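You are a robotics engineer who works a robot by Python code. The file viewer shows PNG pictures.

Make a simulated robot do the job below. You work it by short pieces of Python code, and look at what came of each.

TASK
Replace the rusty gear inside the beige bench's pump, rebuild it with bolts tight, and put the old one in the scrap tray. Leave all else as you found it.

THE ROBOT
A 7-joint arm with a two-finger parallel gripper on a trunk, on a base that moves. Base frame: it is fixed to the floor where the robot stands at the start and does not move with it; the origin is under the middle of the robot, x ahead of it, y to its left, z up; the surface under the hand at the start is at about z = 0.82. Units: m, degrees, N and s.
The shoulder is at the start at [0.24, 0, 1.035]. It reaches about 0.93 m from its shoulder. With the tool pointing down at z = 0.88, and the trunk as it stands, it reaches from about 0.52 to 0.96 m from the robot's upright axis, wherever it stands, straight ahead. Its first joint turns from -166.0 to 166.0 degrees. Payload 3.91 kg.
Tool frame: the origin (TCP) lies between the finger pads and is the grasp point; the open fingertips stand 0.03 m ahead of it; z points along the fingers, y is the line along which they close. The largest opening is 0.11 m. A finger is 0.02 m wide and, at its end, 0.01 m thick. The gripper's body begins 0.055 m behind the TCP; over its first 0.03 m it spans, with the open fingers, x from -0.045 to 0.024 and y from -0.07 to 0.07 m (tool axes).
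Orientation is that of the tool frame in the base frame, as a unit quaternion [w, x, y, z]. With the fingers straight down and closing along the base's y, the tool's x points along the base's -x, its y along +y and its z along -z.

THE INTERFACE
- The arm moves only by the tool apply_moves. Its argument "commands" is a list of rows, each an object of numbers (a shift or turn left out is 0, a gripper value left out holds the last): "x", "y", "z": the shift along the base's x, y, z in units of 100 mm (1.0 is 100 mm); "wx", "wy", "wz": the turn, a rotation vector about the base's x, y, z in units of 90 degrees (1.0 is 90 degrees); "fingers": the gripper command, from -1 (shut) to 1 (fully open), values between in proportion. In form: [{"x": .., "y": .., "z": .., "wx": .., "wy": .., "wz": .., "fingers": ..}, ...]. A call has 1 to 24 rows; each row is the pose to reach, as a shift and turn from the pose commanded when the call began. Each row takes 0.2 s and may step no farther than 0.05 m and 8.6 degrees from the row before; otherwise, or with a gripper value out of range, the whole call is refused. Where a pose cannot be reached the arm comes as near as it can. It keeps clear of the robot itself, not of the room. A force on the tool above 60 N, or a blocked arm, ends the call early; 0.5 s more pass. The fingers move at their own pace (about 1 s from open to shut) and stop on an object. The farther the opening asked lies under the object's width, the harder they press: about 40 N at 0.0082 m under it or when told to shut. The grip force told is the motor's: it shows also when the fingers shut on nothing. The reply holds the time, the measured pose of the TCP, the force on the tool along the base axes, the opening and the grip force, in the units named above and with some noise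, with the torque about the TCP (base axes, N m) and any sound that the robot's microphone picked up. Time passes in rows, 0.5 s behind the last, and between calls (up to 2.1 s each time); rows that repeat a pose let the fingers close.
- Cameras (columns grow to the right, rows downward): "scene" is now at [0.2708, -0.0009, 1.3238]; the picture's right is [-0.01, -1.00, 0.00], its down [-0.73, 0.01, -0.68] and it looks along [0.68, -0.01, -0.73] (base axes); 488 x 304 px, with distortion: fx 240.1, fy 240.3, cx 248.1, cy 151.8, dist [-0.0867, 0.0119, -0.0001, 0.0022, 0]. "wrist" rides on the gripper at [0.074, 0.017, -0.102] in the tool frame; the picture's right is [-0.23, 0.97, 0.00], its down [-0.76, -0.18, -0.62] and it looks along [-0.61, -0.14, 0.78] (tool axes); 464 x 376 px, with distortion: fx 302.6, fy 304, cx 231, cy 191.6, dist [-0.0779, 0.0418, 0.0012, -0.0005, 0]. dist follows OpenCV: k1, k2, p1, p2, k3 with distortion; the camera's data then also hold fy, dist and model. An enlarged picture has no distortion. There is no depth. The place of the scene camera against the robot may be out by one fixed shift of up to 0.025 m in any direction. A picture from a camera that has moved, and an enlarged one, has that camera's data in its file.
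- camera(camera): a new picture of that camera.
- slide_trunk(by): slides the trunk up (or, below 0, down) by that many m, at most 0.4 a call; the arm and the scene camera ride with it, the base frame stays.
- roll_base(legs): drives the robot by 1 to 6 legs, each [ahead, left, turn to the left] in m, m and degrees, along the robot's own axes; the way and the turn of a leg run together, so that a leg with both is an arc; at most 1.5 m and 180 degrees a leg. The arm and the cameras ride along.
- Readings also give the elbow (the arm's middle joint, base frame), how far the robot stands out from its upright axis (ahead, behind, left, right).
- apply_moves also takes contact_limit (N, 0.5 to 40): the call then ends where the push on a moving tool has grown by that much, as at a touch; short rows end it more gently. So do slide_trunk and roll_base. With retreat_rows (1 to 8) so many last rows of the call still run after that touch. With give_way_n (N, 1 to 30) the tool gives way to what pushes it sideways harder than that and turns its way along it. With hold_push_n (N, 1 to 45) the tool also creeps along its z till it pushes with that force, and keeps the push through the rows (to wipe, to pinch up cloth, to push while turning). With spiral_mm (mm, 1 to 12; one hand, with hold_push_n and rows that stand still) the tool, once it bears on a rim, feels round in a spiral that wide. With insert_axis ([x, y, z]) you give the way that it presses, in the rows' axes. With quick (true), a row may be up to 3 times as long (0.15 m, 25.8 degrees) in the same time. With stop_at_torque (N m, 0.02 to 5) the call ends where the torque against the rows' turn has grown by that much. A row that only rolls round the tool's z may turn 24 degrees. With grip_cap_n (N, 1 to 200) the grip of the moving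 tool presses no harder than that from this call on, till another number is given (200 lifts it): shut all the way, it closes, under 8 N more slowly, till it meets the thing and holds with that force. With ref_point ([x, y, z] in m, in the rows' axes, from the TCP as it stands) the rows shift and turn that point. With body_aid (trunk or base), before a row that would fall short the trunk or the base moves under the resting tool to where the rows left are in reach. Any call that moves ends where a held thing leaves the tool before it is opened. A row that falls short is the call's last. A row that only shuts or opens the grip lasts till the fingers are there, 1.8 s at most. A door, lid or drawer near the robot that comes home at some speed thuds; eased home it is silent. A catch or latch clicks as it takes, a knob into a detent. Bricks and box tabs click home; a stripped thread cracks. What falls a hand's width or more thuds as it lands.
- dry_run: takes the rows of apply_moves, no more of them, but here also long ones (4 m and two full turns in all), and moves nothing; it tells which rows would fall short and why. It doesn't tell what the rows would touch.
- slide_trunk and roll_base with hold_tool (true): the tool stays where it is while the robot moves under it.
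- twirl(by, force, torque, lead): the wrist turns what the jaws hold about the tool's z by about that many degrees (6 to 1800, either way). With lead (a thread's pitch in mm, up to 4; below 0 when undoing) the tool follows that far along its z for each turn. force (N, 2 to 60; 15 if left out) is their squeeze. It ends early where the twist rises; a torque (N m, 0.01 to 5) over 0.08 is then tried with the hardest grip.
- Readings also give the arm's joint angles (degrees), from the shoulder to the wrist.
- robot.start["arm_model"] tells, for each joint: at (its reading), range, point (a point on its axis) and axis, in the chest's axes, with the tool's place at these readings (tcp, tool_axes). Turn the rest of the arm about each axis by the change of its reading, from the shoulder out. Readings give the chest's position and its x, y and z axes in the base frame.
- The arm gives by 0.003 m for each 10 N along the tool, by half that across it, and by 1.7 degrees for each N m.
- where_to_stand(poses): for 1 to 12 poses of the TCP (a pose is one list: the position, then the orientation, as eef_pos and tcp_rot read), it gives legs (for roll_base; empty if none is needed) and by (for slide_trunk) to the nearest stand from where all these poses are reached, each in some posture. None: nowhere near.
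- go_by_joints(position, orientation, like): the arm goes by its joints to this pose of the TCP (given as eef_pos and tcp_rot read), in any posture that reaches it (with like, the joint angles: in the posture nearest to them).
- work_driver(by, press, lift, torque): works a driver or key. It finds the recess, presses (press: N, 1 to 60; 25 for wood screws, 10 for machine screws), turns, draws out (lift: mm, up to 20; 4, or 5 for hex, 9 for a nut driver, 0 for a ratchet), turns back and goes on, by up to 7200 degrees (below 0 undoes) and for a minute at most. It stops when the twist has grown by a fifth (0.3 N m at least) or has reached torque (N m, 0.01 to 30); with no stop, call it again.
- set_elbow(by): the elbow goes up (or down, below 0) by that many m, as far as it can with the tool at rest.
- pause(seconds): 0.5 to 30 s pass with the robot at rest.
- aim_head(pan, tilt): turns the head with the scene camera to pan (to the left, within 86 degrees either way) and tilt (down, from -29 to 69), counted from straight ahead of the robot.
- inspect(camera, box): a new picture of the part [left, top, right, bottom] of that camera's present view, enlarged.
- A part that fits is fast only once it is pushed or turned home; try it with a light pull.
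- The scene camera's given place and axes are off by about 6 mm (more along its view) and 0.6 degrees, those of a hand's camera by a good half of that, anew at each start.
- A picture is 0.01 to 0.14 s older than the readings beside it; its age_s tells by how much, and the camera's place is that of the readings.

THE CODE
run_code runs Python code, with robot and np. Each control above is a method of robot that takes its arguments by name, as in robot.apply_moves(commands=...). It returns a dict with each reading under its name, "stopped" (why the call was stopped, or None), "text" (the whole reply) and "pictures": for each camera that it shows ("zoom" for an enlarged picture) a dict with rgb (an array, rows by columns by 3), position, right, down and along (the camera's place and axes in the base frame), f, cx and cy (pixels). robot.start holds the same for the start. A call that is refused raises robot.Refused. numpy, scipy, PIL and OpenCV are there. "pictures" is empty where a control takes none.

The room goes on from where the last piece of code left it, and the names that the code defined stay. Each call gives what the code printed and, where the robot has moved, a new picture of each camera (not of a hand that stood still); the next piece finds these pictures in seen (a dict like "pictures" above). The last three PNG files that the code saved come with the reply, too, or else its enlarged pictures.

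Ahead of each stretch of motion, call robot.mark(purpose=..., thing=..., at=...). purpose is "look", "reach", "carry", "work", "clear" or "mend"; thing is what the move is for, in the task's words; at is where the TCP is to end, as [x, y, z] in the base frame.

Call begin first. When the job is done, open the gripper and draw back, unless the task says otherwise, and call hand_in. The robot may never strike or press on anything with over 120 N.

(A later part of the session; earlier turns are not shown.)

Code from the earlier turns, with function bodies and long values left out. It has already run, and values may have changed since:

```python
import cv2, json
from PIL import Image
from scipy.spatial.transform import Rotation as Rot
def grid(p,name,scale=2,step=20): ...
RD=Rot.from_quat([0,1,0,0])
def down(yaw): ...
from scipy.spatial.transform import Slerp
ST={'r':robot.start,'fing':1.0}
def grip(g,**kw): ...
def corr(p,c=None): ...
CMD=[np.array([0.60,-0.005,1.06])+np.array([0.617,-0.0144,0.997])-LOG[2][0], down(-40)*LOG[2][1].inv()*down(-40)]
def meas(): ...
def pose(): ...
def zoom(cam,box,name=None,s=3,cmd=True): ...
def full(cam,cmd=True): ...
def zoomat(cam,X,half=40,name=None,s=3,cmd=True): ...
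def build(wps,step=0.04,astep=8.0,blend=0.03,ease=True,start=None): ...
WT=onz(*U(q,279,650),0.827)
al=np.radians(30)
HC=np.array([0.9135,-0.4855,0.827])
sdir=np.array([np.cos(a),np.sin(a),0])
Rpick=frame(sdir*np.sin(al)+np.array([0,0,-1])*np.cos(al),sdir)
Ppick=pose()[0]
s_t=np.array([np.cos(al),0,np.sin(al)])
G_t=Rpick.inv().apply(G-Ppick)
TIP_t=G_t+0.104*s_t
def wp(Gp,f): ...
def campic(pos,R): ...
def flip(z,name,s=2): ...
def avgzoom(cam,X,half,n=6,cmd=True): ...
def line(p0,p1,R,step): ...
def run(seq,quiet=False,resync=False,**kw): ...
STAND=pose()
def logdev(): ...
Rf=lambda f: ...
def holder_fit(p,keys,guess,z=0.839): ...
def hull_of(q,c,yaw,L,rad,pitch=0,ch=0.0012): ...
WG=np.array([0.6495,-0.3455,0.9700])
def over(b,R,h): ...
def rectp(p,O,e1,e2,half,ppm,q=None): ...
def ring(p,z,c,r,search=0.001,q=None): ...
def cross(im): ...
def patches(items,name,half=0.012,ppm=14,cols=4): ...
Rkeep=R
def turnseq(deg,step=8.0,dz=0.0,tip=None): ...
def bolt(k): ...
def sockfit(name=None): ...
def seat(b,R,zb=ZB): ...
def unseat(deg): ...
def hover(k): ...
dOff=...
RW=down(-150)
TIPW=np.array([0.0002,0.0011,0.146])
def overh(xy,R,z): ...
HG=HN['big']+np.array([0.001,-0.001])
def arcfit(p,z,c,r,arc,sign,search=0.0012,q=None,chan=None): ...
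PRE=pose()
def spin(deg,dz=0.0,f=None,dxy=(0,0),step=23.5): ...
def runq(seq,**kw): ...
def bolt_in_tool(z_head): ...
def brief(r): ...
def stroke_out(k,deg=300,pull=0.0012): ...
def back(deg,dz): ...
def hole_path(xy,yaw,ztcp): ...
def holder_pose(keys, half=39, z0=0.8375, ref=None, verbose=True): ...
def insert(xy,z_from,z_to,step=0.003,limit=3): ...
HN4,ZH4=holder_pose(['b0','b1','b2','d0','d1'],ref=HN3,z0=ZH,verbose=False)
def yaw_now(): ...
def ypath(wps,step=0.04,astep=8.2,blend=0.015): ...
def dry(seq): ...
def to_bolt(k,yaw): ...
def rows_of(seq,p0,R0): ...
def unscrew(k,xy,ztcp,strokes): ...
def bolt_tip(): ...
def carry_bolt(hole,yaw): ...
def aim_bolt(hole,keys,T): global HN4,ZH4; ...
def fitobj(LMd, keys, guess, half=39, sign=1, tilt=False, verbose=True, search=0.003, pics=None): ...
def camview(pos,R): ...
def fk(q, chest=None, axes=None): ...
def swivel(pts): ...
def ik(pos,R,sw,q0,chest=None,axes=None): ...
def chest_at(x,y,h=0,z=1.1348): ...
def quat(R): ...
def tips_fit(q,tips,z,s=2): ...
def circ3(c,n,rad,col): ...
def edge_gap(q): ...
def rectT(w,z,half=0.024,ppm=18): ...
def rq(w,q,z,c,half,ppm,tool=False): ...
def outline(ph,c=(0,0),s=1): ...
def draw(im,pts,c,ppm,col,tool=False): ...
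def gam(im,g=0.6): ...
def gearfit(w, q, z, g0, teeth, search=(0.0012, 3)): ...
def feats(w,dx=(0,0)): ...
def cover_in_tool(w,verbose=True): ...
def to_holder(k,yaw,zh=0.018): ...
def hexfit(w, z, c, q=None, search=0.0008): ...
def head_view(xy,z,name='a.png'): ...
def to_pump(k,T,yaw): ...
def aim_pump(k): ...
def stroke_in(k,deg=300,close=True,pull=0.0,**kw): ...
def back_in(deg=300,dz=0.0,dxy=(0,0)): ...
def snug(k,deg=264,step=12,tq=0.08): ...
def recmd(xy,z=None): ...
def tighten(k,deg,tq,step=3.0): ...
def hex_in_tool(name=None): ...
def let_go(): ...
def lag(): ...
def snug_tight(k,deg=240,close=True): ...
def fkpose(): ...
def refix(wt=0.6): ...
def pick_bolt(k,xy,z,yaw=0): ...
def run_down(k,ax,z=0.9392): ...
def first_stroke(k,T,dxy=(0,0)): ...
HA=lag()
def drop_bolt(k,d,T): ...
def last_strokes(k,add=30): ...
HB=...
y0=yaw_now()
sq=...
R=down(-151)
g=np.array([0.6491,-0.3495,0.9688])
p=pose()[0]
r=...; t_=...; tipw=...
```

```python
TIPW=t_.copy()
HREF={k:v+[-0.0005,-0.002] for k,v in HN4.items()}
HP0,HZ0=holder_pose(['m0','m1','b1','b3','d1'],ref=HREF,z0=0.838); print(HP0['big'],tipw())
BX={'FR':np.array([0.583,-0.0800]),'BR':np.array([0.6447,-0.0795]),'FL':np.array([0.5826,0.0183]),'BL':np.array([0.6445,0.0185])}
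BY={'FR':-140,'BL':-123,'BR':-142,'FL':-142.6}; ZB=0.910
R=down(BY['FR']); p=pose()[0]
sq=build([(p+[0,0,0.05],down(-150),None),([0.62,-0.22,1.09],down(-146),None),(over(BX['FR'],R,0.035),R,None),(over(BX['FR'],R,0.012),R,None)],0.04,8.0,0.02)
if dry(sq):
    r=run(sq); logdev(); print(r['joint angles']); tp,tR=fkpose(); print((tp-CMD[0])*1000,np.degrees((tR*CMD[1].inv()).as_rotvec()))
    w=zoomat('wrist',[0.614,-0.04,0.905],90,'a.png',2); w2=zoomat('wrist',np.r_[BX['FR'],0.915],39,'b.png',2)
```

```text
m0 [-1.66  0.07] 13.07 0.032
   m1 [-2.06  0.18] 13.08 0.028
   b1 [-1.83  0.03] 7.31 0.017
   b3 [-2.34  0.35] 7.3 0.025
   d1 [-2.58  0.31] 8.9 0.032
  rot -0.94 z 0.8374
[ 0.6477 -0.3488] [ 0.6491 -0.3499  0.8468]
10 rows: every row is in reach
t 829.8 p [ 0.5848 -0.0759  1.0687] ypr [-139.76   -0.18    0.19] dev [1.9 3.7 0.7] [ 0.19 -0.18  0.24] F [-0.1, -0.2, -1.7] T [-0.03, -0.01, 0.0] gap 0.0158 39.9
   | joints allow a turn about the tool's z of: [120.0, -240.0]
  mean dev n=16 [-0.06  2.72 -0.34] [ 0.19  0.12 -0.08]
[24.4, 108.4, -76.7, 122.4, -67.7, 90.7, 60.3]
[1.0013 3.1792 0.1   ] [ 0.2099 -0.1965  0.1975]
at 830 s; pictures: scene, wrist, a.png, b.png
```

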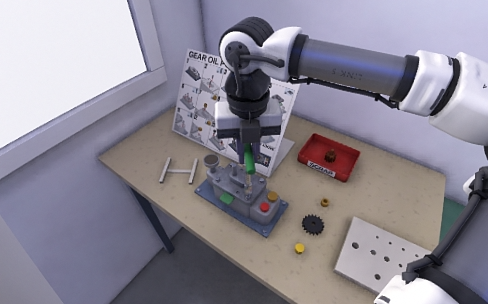

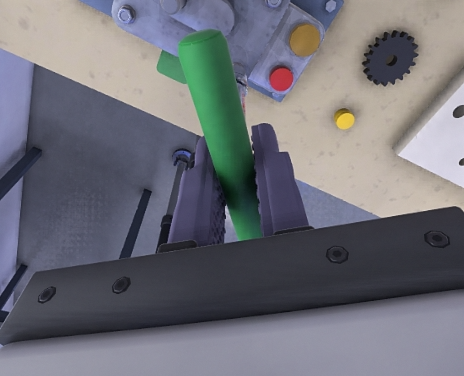

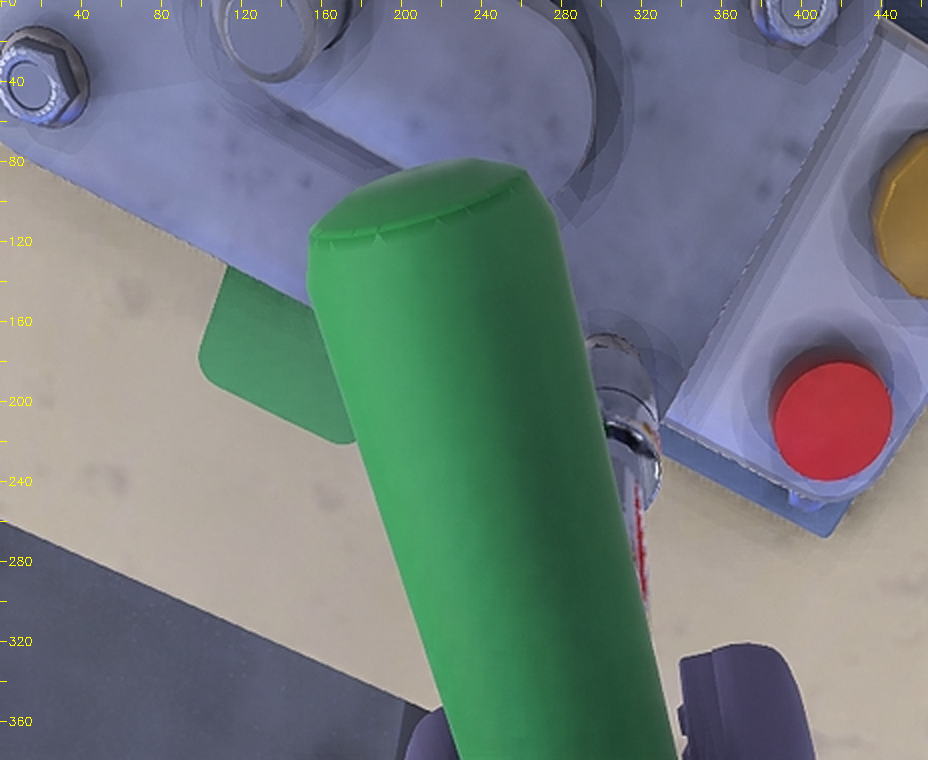

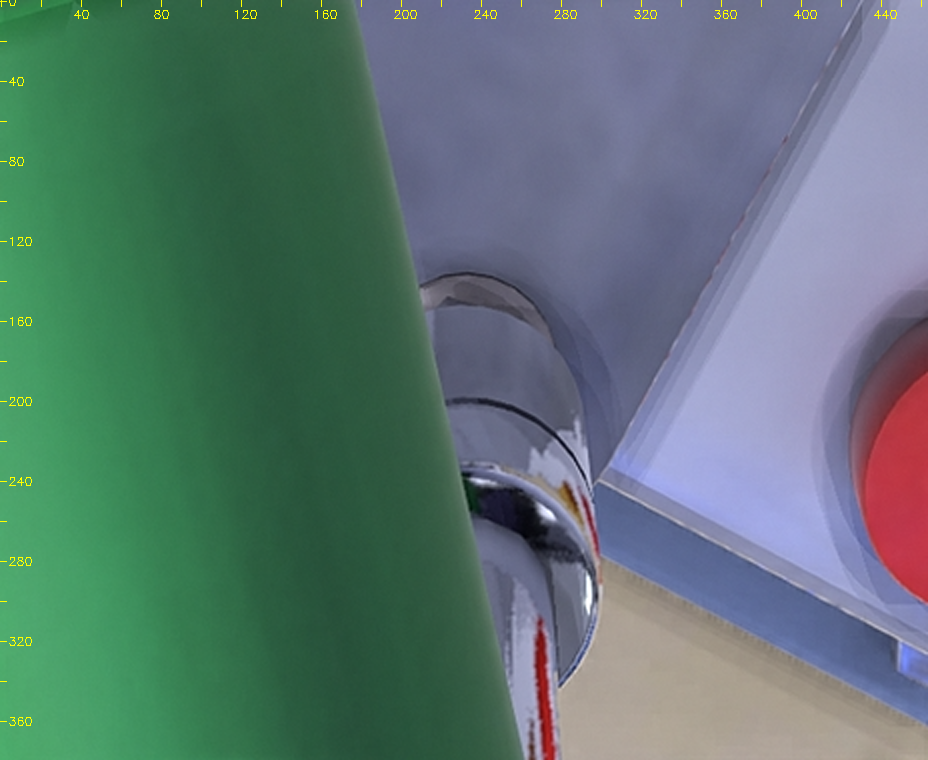

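```python
def heads(keys,z=None,name=None):
    z=ZB if z is None else z; out={}; ims=[]
    for k in keys:
        w=avgzoom('wrist',np.r_[BX[k],z],39,n=2); c,s_=ring(w,z,BX[k],0.0031,search=0.003); out[k]=c
        im=rq(w,corr(w),z,c,0.009,24); cv2.circle(im,(216,216),74,(255,0,0),1)
        a=np.radians(BY[k]+60*np.arange(6)); draw(im,c+0.00577*np.c_[np.cos(a),np.sin(a)],c,24,(255,255,0)); ims.append(im); print('  ',k,c.round(4),((c-BX[k])*1000).round(2))
    if name: Image.fromarray(np.hstack(ims)).save(name)
    return out
hh=heads(['FL','BR'],name='a.png'); dg=hh['BR']-hh['FL']; L=np.linalg.norm(dg); sc_=L/np.hypot(0.062,0.098); cam=corr(w2)['position']
zt=cam[2]-(cam[2]-ZB)/sc_; cen=cam[:2]+((hh['BR']+hh['FL'])/2-cam[:2])/sc_; th=np.arctan2(dg[1],dg[0])-np.arctan2(-0.098,0.062)
print(L,zt,cen,np.degrees(th)); M=np.array([[np.cos(th),-np.sin(th)],[np.sin(th),np.cos(th)]]); print('FR',cen+M@[-0.031,-0.049],'tip',tipw())
a0=np.degrees(np.arctan2(*(cam[:2]-BX['FR'])[::-1])); print(arcfit(w2,zt-0.0072,BX['FR'],0.0068,[(a0-60,a0+35)],0,search=0.002))
```

```text
FL [0.5803 0.017 ] [-2.27 -1.29]
   BR [ 0.6426 -0.0811] [-2.14 -1.59]
0.11617341069298442 0.9104710566233172 [ 0.6115 -0.0321] 0.06646705272295599
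FR [ 0.5806 -0.0811] tip [ 0.583 -0.08   0.922]
(array([ 0.5809, -0.081 ]), np.float64(17.3))
at 830 s; pictures: a.png
```

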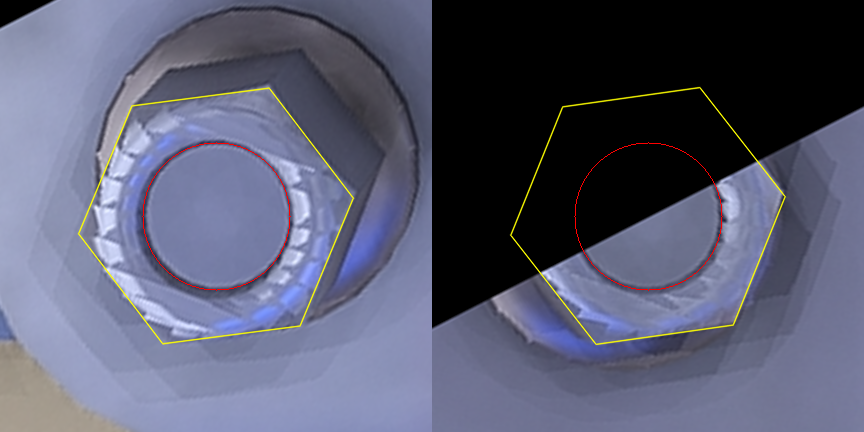

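```python
D=np.array([0.5807,-0.0811])-BX['FR']; BX={k:np.array([0.6116,-0.0321])+M@np.array([sx*0.031,sy*0.049]) for k,sx,sy in (('FR',-1,-1),('BR',1,-1),('BL',1,1),('FL',-1,1))}; ZB=0.9104
def seat2(b,R):
    robot.mark(purpose="work",thing="cover bolt: tighten it with the wrench",at=list(map(float,over(b,R,-0.006))))
    a=over(b,R,0.006)
    r=run([(a,R,ST['fing'])]+line(a,a+[0,0,-0.016],R,0.002),contact_limit=5); d=ZB-tipw()[2]; print('depth',round(d*1000,1)); return d
dep=seat2(BX['FR'],down(BY['FR']))
w2=zoomat('wrist',np.r_[BX['FR'],0.915],39,'b.png',2); s=zoomat('scene',np.r_[BX['FR'],0.915],40,'s.png',2)
```

```text
t 831.8 p [ 0.5813 -0.0774  1.0568] ypr [-139.76   -0.18    0.19] dev [0.7 3.4 0. ] [ 0.19 -0.18  0.24] F [-0.2, -0.9, 0.3] T [-0.01, -0.02, 0.01] gap 0.0158 40.0
   | joints allow a turn about the tool's z of: [110.0, -240.0] | stopped in row 7: the force on the tool changed by as much as was asked; the commanded pose now lies on the row's line, as far along as the tool got
depth -0.4
at 832 s; pictures: scene, wrist, b.png, s.png
```

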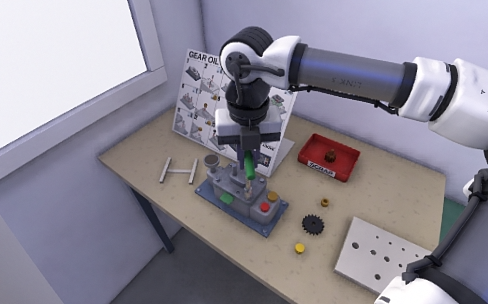

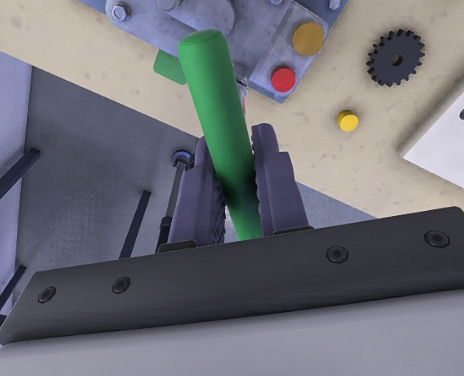

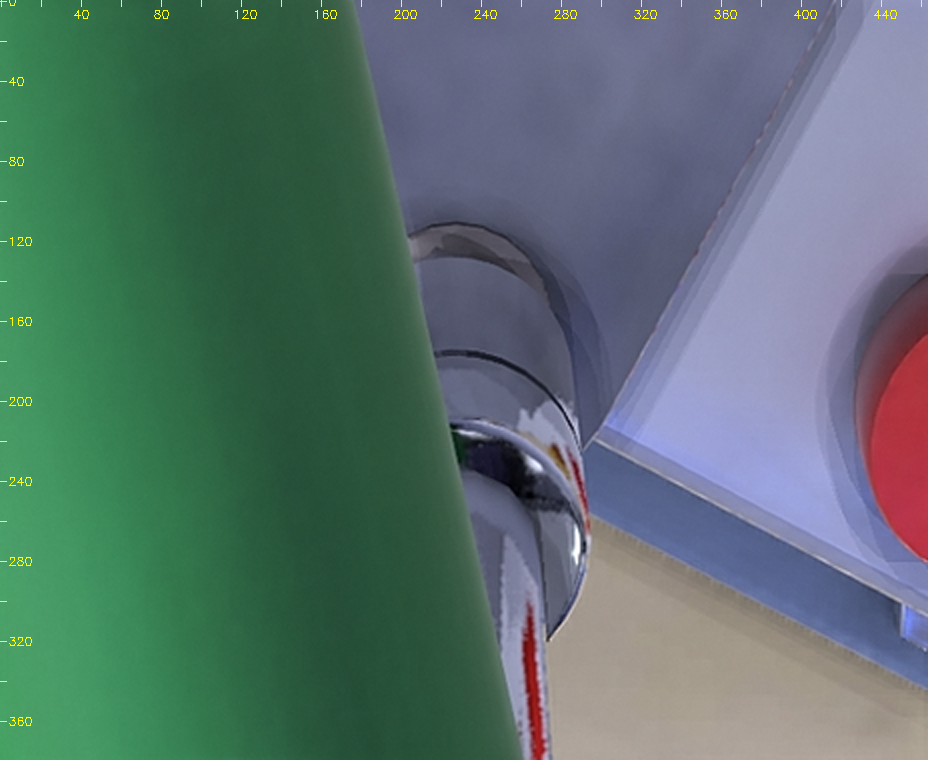

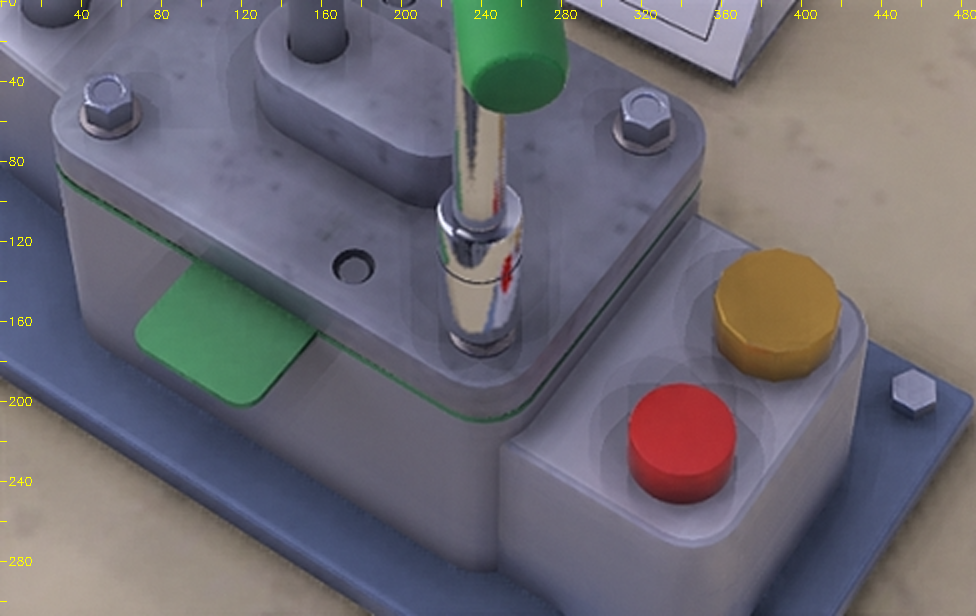

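```python
def sock_miss(k,dz=0.0):
    t_,_=sockfit(); p,R=pose(); tip=p+R.apply(t_)
    w=avgzoom('wrist',np.r_[BX[k],0.912],39,n=3); q=corr(w); cam=q['position']; a0=np.degrees(np.arctan2(*(cam[:2]-BX[k])[::-1]))
    c,s_=arcfit(w,ZB-0.0072,BX[k],0.0068,[(a0-55,a0+30)],0,search=0.002)
    c2,s2=arcfit(w,tip[2]+0.001,tip[:2],0.008,[(a0-55,a0+25)],0,search=0.0012)
    print('  tipw',t_,'flange',c.round(4),s_,'socket',tip.round(4),'edge',c2.round(4),s2,'miss',((c-tip[:2])*1000).round(2))
    a=gam(rq(w,q,ZB-0.0072,c,0.012,20),0.7); cv2.circle(a,(240,240),136,(255,0,0),1); b=gam(rq(w,q,tip[2],tip,0.012,20),0.7); cv2.circle(b,(240,240),160,(255,0,0),1)
    Image.fromarray(np.hstack([a,b])).save('a.png'); return c-tip[:2]
m_=sock_miss('FR'); hh=heads(['FL'])
```

```text
tipw [-0.      0.0002  0.146 ] flange [ 0.5811 -0.0808] 23.7 socket [ 0.5807 -0.081   0.9108] edge [ 0.5802 -0.081 ] 21.3 miss [0.42 0.2 ]
   FL [0.581  0.0174] [0.43 0.55]
at 832 s; pictures: a.png
```

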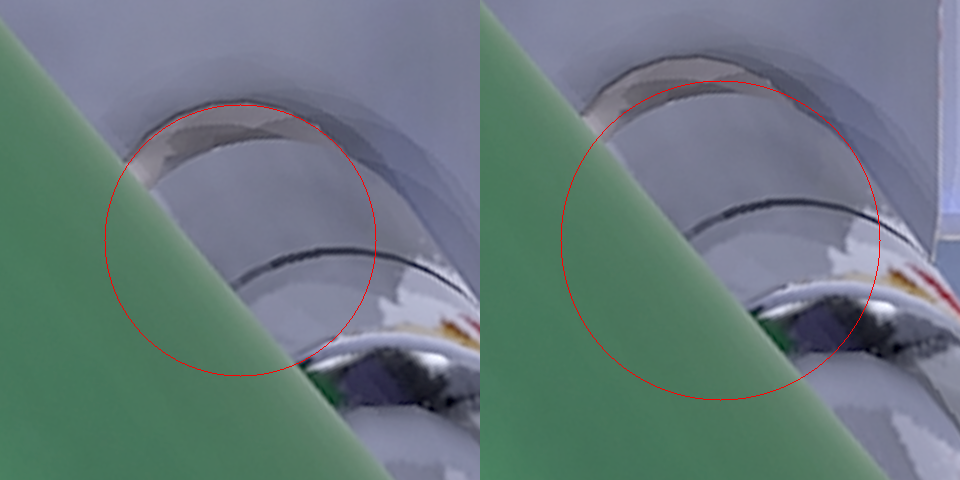

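```python
p,R=pose(); a=p+[0.0007,0.0004,0.0008]
r=run([(a,R,ST['fing'])]+line(a,a+[0,0,-0.010],R,0.002),contact_limit=5); dep=ZB-tipw()[2]; print(dep)
if dep<0.004: m_=sock_miss('FR')
```

```text
t 833.2 p [ 0.5825 -0.0776  1.0573] ypr [-139.76   -0.18    0.19] dev [1.2 2.8 0. ] [ 0.19 -0.18  0.24] F [-0.5, -0.5, 0.6] T [0.03, 0.01, 0.03] gap 0.0158 40.2
   | joints allow a turn about the tool's z of: [110.0, -240.0] | stopped in row 4: the force on the tool changed by as much as was asked; the commanded pose now lies on the row's line, as far along as the tool got
-0.0009350700843453463
  tipw [-0.      0.0002  0.146 ] flange [ 0.5799 -0.0819] 17.5 socket [ 0.5814 -0.0806  0.9113] edge [ 0.5809 -0.0806] 21.1 miss [-1.44 -1.3 ]
at 833 s; pictures: scene, wrist, a.png
```

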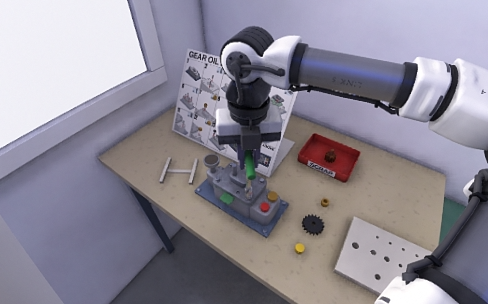

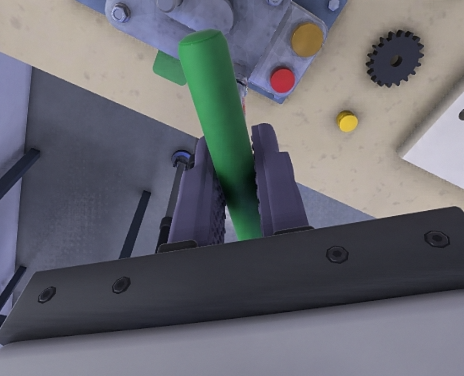

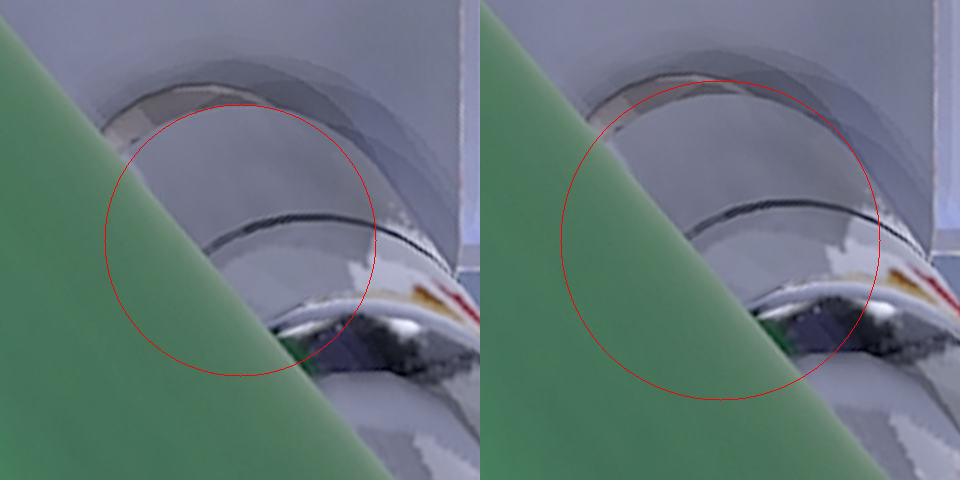

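```python
def spiral_seat():
    p,R=pose(); t0=ST['r']['clock']; d0=meas()[0]-p
    r=run([(p,R,ST['fing'])]*2,hold_push_n=5,spiral_mm=1.2,resync=True); pm,Rm=meas()
    CMD[0]=np.r_[(pm-np.array([0.0010,0.0031,0]))[:2],pm[2]]; CMD[1]=Slerp([0,1],Rot.concatenate([R,Rm]))(0.5)
    d=ZB-tipw()[2]; print('depth',round(d*1000,1),'took',round(r['clock']-t0,1),'tip',tipw().round(4)); return d
dep=spiral_seat()
s=zoomat('scene',np.r_[BX['FR'],0.915],40,'s.png',2)
```

```text
t 850.9 p [ 0.5826 -0.0772  1.0495] ypr [-139.87   -0.08   -0.22] dev [ 1.4  3.2 -7.9] [-0.22 -0.08  0.13] F [0.2, -0.5, -0.2] T [-0.01, 0.01, 0.05] gap 0.0158 40.1
   | mean force: [-0.02, -0.01, 3.06] | joints allow a turn about the tool's z of: [110.0, -240.0] | the tool went since the first touch: [0.0003, 0.0007, -0.0074] | stopped in row 2: it sank and bears again, or is held from two sides; the commanded pose is now the measured one
depth 6.9 took 17.7 tip [ 0.5818 -0.0809  0.9035]
at 851 s; pictures: scene, wrist, s.png
```

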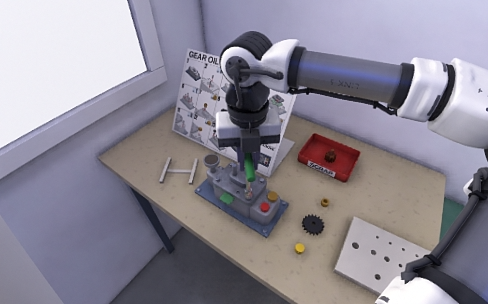

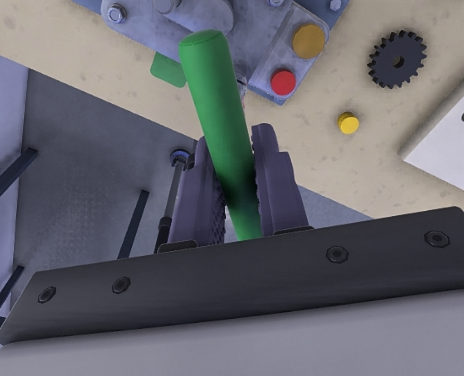

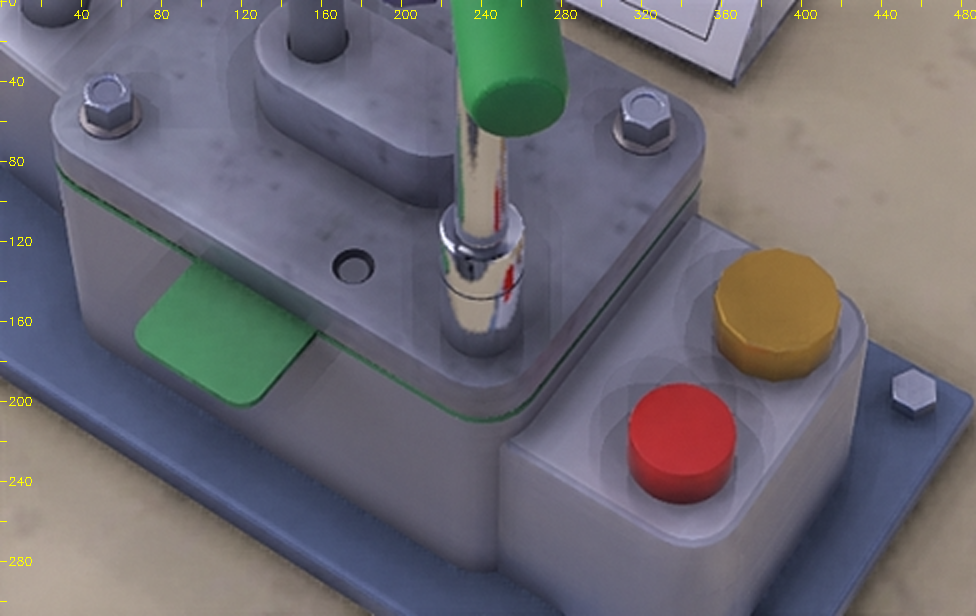

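```python
hh=heads(['FL']); t_,_=sockfit(); p,R=pose(); FRt=hh['FL']+M@[0,-0.098]; print('socket fit',t_,'true in tool',R.inv().apply(np.r_[FRt,tipw()[2]]-p))
tot=0; CURVE=[]
for st in (8,4,4,4,4,4):
    r=run(turnseq(-st,2.7),quiet=True,stop_at_torque=0.45 if tot==0 else 0.3); tot+=st; CURVE.append((tot,r['ft_torque'][2])); brief(r)
    if r['stopped'] or r['ft_torque'][2]>0.315: break
print(CURVE)
```

```text
FL [0.5814 0.0185] [0.86 1.59]
socket fit [ 0.0009 -0.0001  0.146 ] true in tool [ 0.0005 -0.0009  0.146 ]
  z 1.0494 F [-0.1, 0.3, -3.0] Tz 0.3 gap 0.0158 40.3 j7 67.9  
  z 1.0494 F [0.2, -0.5, -0.3] Tz 0.35 gap 0.0158 39.8 j7 72.4  
[(8, 0.3), (12, 0.35)]
at 853 s; pictures: scene, wrist, 1528_zoom.png, 1530_zoom.png, 1532_zoom.png
```

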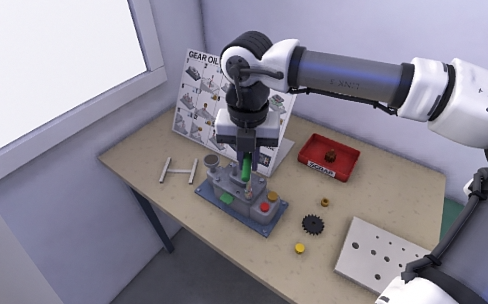

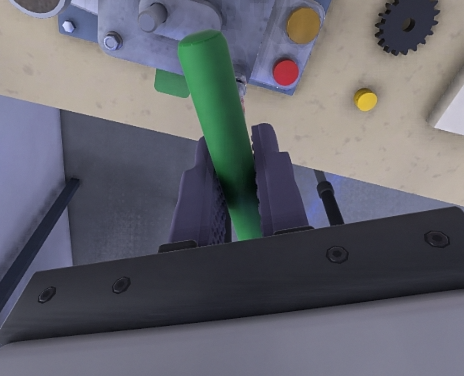

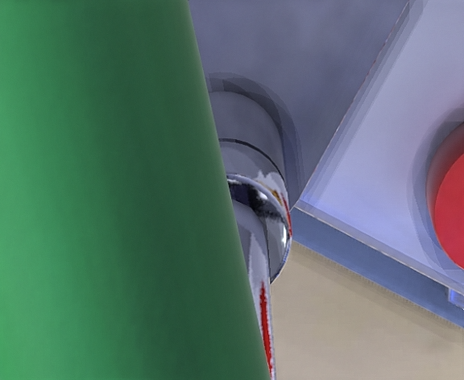

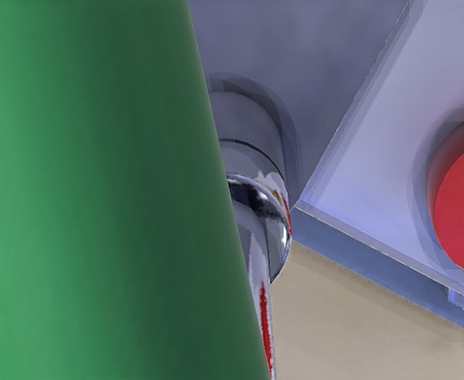

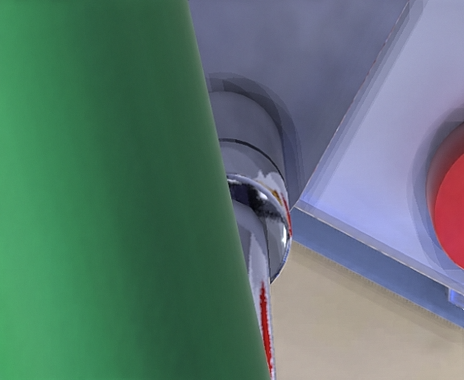

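```python
def unseat2(h=0.018):
    sq=turnseq(3,3); p,R,_=sq[-1]
    r=run(sq+[(p+[0,0,h*i/4],R,ST['fing']) for i in range(1,5)],contact_limit=8); return r
def to_next(k,yaw,via=None):
    R=down(yaw); robot.mark(purpose="carry",thing="T-handle wrench to the next cover bolt",at=list(map(float,over(BX[k],R,0.004))))
    p,R0=pose(); Rm=Slerp([0,1],Rot.concatenate([R0,R]))(0.5); wps=[]
    if via is not None: wps+=[(over(v[:2],Rm,v[2]),Rm,None) for v in via]
    wps+=[(over(BX[k],R,0.016),R,None),(over(BX[k],R,0.004),R,None)]
    r=run(build(wps,0.03,8.0,0.006)); print(r['joint angles']); return r
r=unseat2()
if not r['stopped']:
    BX={k:v+[0.0008,0.0012] for k,v in BX.items()}; BY['FR']=-150
    to_next('BL',-121,[(0.590,-0.072,0.022),(0.640,-0.055,0.022),(0.648,-0.01,0.02)])
    t_,_=sockfit(); print(t_); hh=heads(['FL','BR','FR'],name='a.png')
    w=full('wrist'); grid(w,'w.png',2)
```

```text
t 854.3 p [ 0.5835 -0.077   1.0677] ypr [-148.79    0.08   -0.14] dev [1.7 3.2 0.3] [-0.03  0.1   0.15] F [0.5, 0.2, -1.2] T [-0.01, -0.04, -0.01] gap 0.0158 40.6
   | joints allow a turn about the tool's z of: [110.0, -240.0]
t 856.5 p [0.6443 0.0205 1.0605] ypr [-120.77   -0.09    0.31] dev [1.1 2.1 0.1] [ 0.31 -0.09  0.23] F [0.4, 0.5, -1.6] T [-0.02, 0.0, -0.02] gap 0.0158 40.2
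   | joints allow a turn about the tool's z of: [140.0, -210.0]
[7.9, 105.5, -83.1, 101.2, -73.4, 93.3, 35.8]
[ 0.0009 -0.0002  0.146 ]
   FL [0.581  0.0176] [-0.3  -0.43]
   BR [ 0.6433 -0.0807] [-0.13 -0.86]
   FR [ 0.5842 -0.0774] [2.75 2.5 ]
at 856 s; pictures: scene, wrist, a.png, w.png
```

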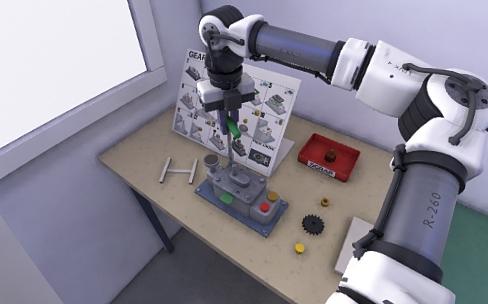

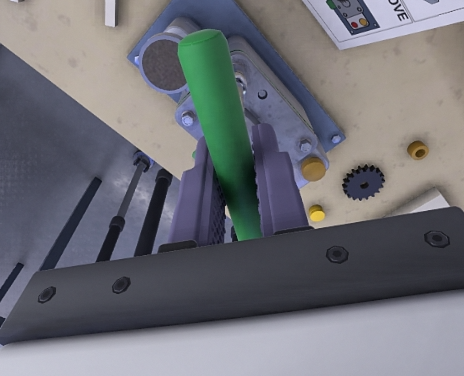

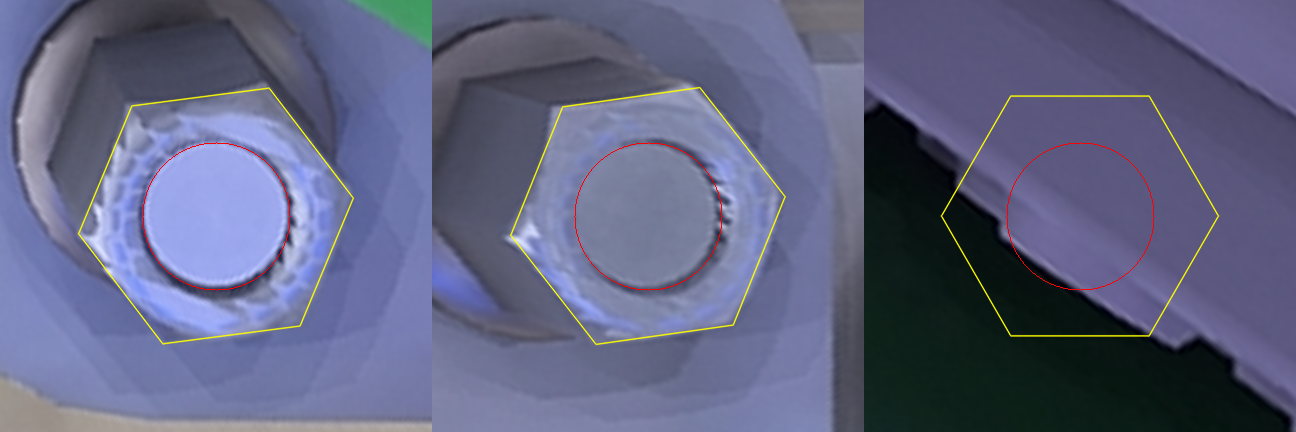

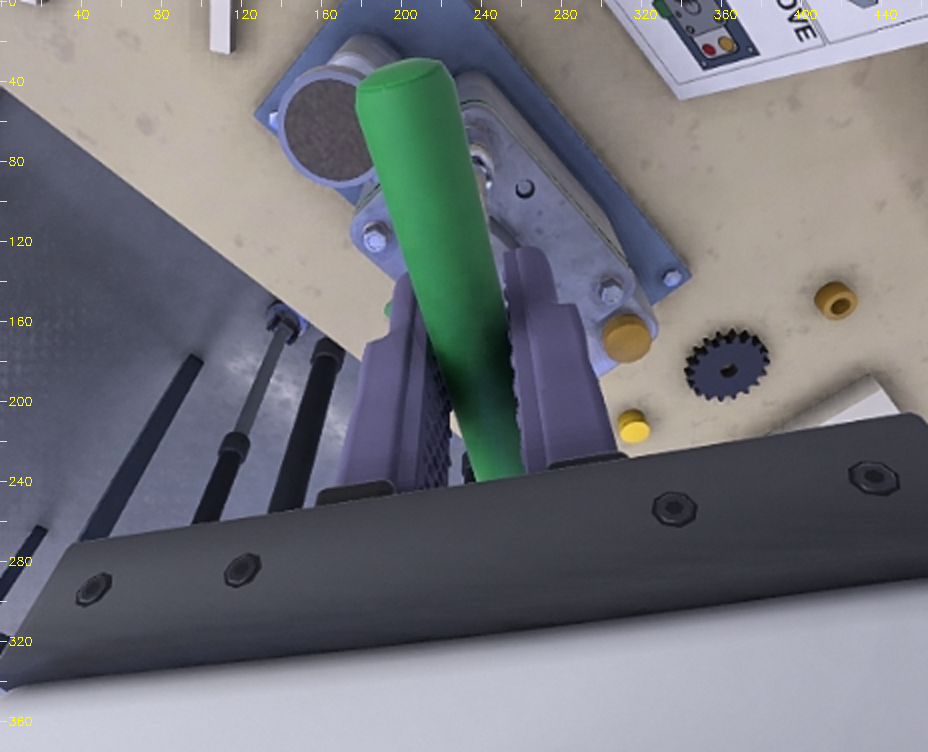

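```python
SG={'FR':(-1,-1),'BR':(1,-1),'BL':(1,1),'FL':(-1,1)}
def locate(keys,hh=None,name=None):
    global BX,ZB
    hh=heads(keys,name=name) if hh is None else hh; cam=corr(full('wrist'))['position']
    A=np.array([np.array(SG[k])*[0.031,0.049] for k in keys]); B=np.array([hh[k] for k in keys]); a=A-A.mean(0); b=B-B.mean(0)
    th=np.arctan2((a[:,0]*b[:,1]-a[:,1]*b[:,0]).sum(),(a*b).sum()); sc=np.sqrt((b*b).sum()/(a*a).sum()); M=np.array([[np.cos(th),-np.sin(th)],[np.sin(th),np.cos(th)]])
    z=cam[2]-(cam[2]-ZB)/sc; cen=cam[:2]+(B.mean(0)-cam[:2])/sc
    BX={k:cen+M@(np.array(v)*[0.031,0.049]-A.mean(0)) for k,v in SG.items()}; print('  z',round(z,4),'rot',round(np.degrees(th),2),{k:v.round(4).tolist() for k,v in BX.items()})
locate(['FL','BR'],hh)
TIPW=np.array([0.0007,-0.0006,0.146])
def seat2(b,R):
    robot.mark(purpose="work",thing="cover bolt: tighten it with the wrench",at=list(map(float,over(b,R,-0.006))))
    a=over(b,R,0.003)
    r=run([(a,R,ST['fing'])]+line(a,a+[0,0,-0.012],R,0.002),contact_limit=5); d=ZB-tipw()[2]; print('depth',round(d*1000,1)); return d
dep=seat2(BX['BL'],down(-121))
if dep<0.004:
    hh=heads(['FL','BR']); locate(['FL','BR'],hh); print(sockfit()[0],tipw())
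```

```text
z 0.9114 rot 0.03 {'FR': [0.5815, -0.0801], 'BR': [0.6435, -0.0801], 'BL': [0.6435, 0.0179], 'FL': [0.5815, 0.0179]}
t 858.1 p [0.6456 0.0206 1.0562] ypr [-120.92   -0.14    0.21] dev [2.  3.6 0. ] [ 0.21 -0.14  0.08] F [-0.4, 0.0, 0.7] T [-0.01, 0.01, -0.03] gap 0.0158 40.3
   | joints allow a turn about the tool's z of: [140.0, -210.0] | stopped in row 5: the force on the tool changed by as much as was asked; the commanded pose now lies on the row's line, as far along as the tool got
depth 0.2
   FL [0.5809 0.017 ] [-0.55 -0.86]
   BR [ 0.6432 -0.081 ] [-0.3  -0.86]
  z 0.9107 rot 0.13 {'FR': [0.5813, -0.0809], 'BR': [0.6433, -0.0808], 'BL': [0.6431, 0.0172], 'FL': [0.5811, 0.0171]}
[ 0.0009 -0.0002  0.146 ] [0.6435 0.0179 0.9102]
at 858 s; pictures: scene, wrist, 1575_zoom.png, 1577_zoom.png, 1579_zoom.png
```

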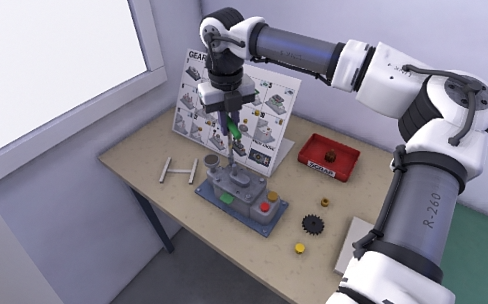

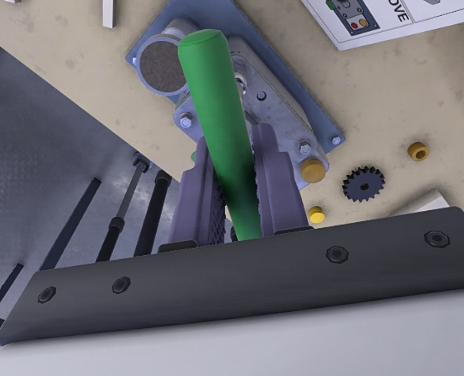

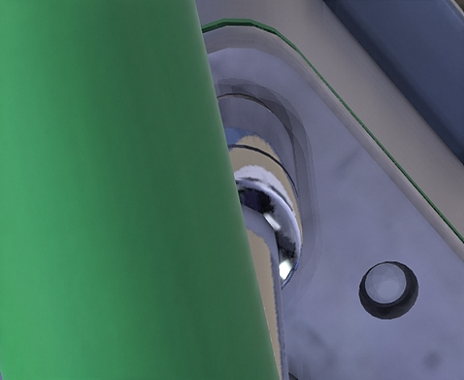

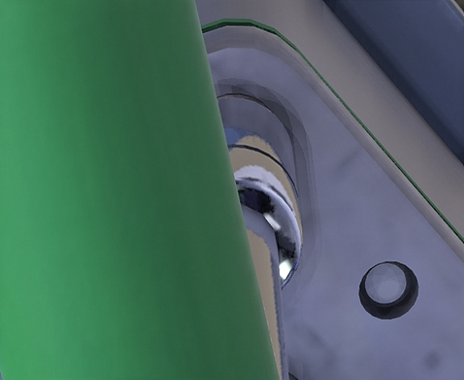

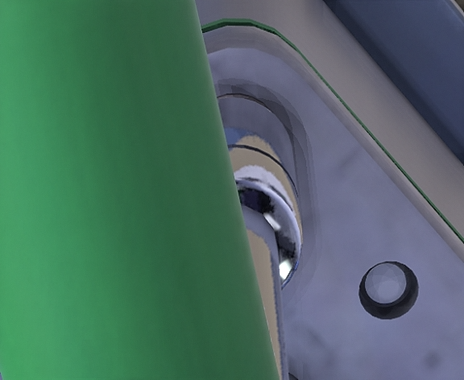

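```python
p,R=pose(); a=over(BX['BL'],R,0.0008)
r=run([(a,R,ST['fing'])]+line(a,a+[0,0,-0.010],R,0.002),contact_limit=5); dep=ZB-tipw()[2]; print(dep)
if dep<0.004:
    locate(['FL','BR']); print(tipw())
    dep=spiral_seat()
hh=heads(['FL','BR']); locate(['FL','BR'],hh); t_,_=sockfit(); p,R=pose(); print('socket fit',t_,'true in tool',R.inv().apply(np.r_[BX['BL'],tipw()[2]]-p))
```

```text
t 859.5 p [0.6448 0.0183 1.0561] ypr [-120.92   -0.14    0.21] dev [1.6 2.  0. ] [ 0.21 -0.14  0.08] F [0.4, 0.4, 0.2] T [0.02, -0.03, -0.04] gap 0.0158 40.3
   | joints allow a turn about the tool's z of: [140.0, -210.0] | stopped in row 5: the force on the tool changed by as much as was asked; the commanded pose now lies on the row's line, as far along as the tool got
0.0002718446574174749
   FL [0.5811 0.0175] [0.   0.43]
   BR [ 0.6433 -0.0805] [0.   0.25]
  z 0.9107 rot 0.08 {'FR': [0.5814, -0.0804], 'BR': [0.6434, -0.0803], 'BL': [0.6432, 0.0177], 'FL': [0.5812, 0.0176]}
[0.6431 0.0172 0.9101]
t 876.4 p [0.6455 0.0187 1.0572] ypr [-120.      0.14   -0.21] dev [2.3 2.4 1. ] [-0.21  0.14  1.  ] F [0.1, -0.4, 2.4] T [0.07, -0.02, 0.01] gap 0.0158 40.5
   | mean force: [-0.03, -0.01, 3.38] | joints allow a turn about the tool's z of: [140.0, -210.0] | the tool went since the first touch: [0.0007, 0.0002, 0.0]
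depth -0.8 took 16.9 tip [0.6441 0.0163 0.9112]
   FL [0.5818 0.0173] [ 0.55 -0.3 ]
   BR [ 0.6437 -0.0816] [ 0.3  -1.29]
  z 0.9119 rot -0.28 {'FR': [0.582, -0.0804], 'BR': [0.644, -0.0807], 'BL': [0.6445, 0.0173], 'FL': [0.5825, 0.0176]}
socket fit [ 0.0018 -0.0003  0.146 ] true in tool [ 0.0018 -0.0009  0.146 ]
at 876 s; pictures: scene, wrist, 1604_zoom.png, 1606_zoom.png, 1608_zoom.png
```

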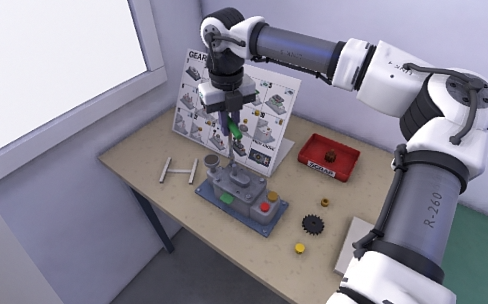

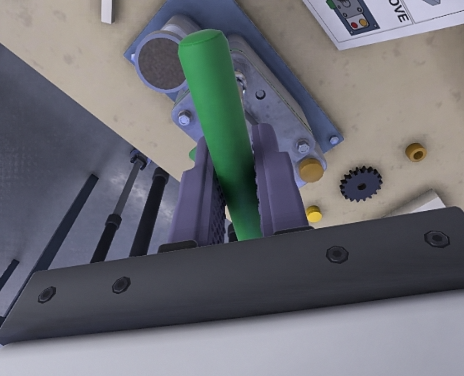

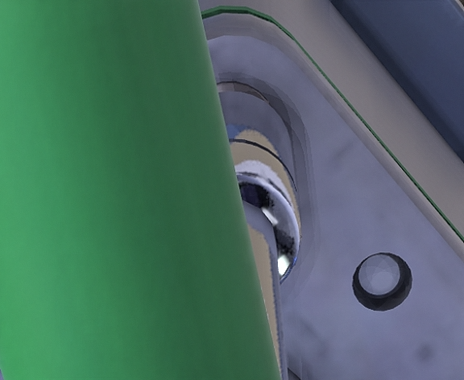

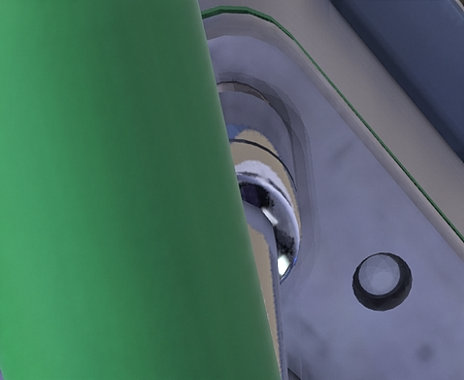

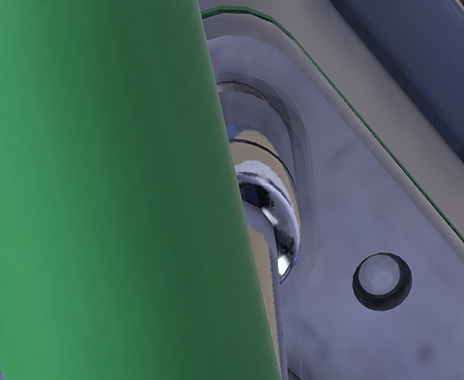

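```python
TIPW=np.array([0.0017,-0.0007,0.146])
s=avgzoom('scene',np.r_[BX['BL'],0.915],40,n=3); grid(s,'s.png',2)
for nm in ('wc','wc3'): pass
z0=meas()[0][2]
r=run(turnseq(-8,0.8),hold_push_n=5,stop_at_torque=0.3); print(r['text']); print('sank',z0-meas()[0][2])
```

```text
t 878.8 p [0.6437 0.019  1.0569] ypr [-128.82   -0.21    0.1 ] dev [-0.6  3.4 -0.3] [ 0.2  -0.29 -0.32] F [0.4, -0.7, 2.8] T [-0.04, -0.08, 0.01] gap 0.0158 39.7
   | joints allow a turn about the tool's z of: [130.0, -210.0]
clock: 878.8
eef_pos: [0.6429, 0.0194, 1.0572]
tcp_rot: [0.0, 0.902, 0.432, 0.002]
force: [0.4, -0.7, 2.8]
ft_torque: [-0.04, -0.08, 0.01]
finger_gap: 0.0158
finger_force: 39.7
joint angles: [8.3, 106.8, -84.6, 101.8, -72.6, 91.6, 43.5]
elbow: [0.6379, -0.3407, 1.2395]
joints allow a turn about the tool's z of: [130.0, -210.0]
trunk travel left (down, up): [-0.648, 0.034]
robot x, y, heading: [0.0494, -0.3306, 0.2]
stands out: [0.676, 0.34, 0.415, 0.34]
chest position: [0.193, -0.3291, 1.1327]
chest axes: [[1.0, 0.0029, 0.0002], [-0.0029, 1.0, 0.0002], [-0.0002, -0.0002, 1.0]]
head pan, tilt: [34.9, 45.0]
sank 0.0002637485437149145
at 879 s; pictures: scene, wrist, s.png
```

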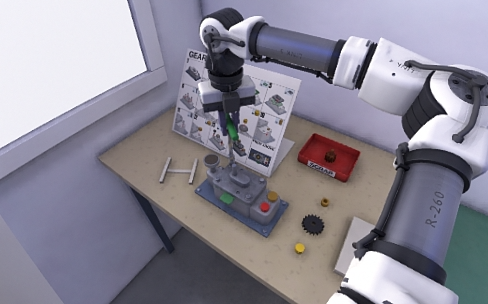

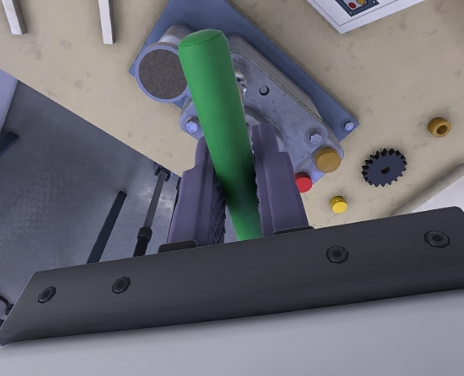

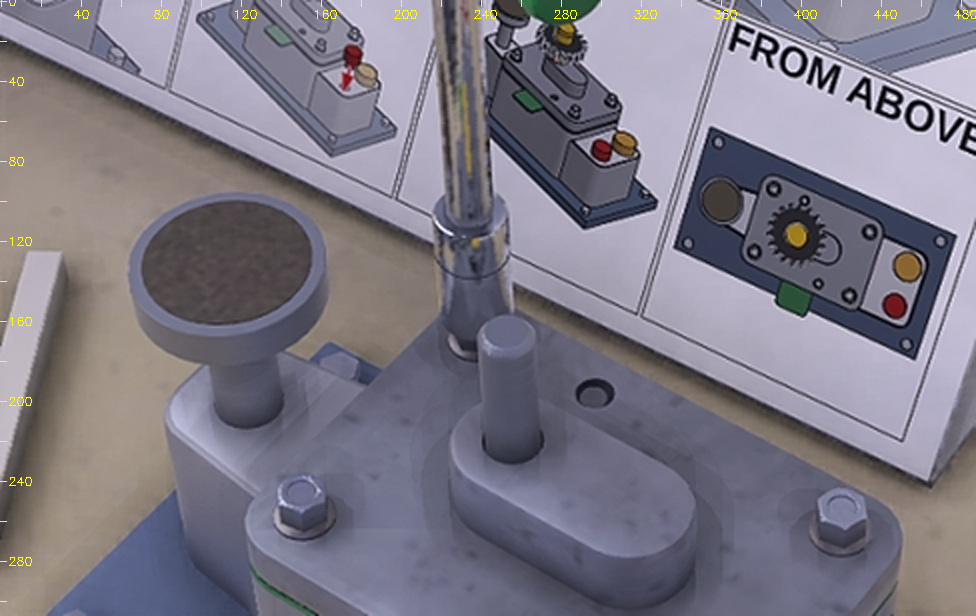

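```python
robot.mark(purpose="mend",thing="seat the socket on the cover bolt",at=list(map(float,over(BX['BL'],down(-125),-0.006))))
pm,Rm=meas(); tp,tR=fkpose(); CMD[0]=np.r_[(0.5*(pm+tp)-[0.001,0.0031,0])[:2],pm[2]-0.0004]; print(CMD[0],np.degrees((tR*CMD[1].inv()).as_rotvec()))
p,_=pose(); R=down(-125)
r=run([(p+[0,0,0.002],R,ST['fing'])]); 
locate(['FL','BR']); t_,_=sockfit(); TIPW=t_+[-0.0002,-0.0004,0]; print(t_,'miss',((BX['BL']-tipw()[:2])*1000).round(2),tipw()[2]-ZB)
m_=sock_miss('BL')
```

```text
[0.6421 0.0157 1.0565] [ 0.1787 -0.2397 -0.2793]
t 879.4 p [0.6441 0.0198 1.0565] ypr [-125.38   -0.2     0.11] dev [ 2.   4.1 -1.9] [ 0.11 -0.2  -0.38] F [0.6, 0.1, -1.3] T [0.0, 0.01, -0.01] gap 0.0158 39.9
   | joints allow a turn about the tool's z of: [140.0, -210.0]
   FL [0.5792 0.0161] [-3.25 -1.54]
   BR [ 0.6436 -0.0818] [-0.43 -1.16]
  z 0.913 rot 0.99 {'FR': [0.5821, -0.0813], 'BR': [0.6441, -0.0803], 'BL': [0.6424, 0.0177], 'FL': [0.5804, 0.0167]}
[ 0.0017 -0.0002  0.146 ] miss [-0.07  0.39] 0.0020972697243932803
  tipw [ 0.0017 -0.0002  0.146 ] flange [0.6422 0.0176] 15.0 socket [0.6429 0.0173 0.9125] edge [0.6426 0.0172] 15.1 miss [-0.74  0.36]
at 879 s; pictures: scene, wrist, a.png
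```

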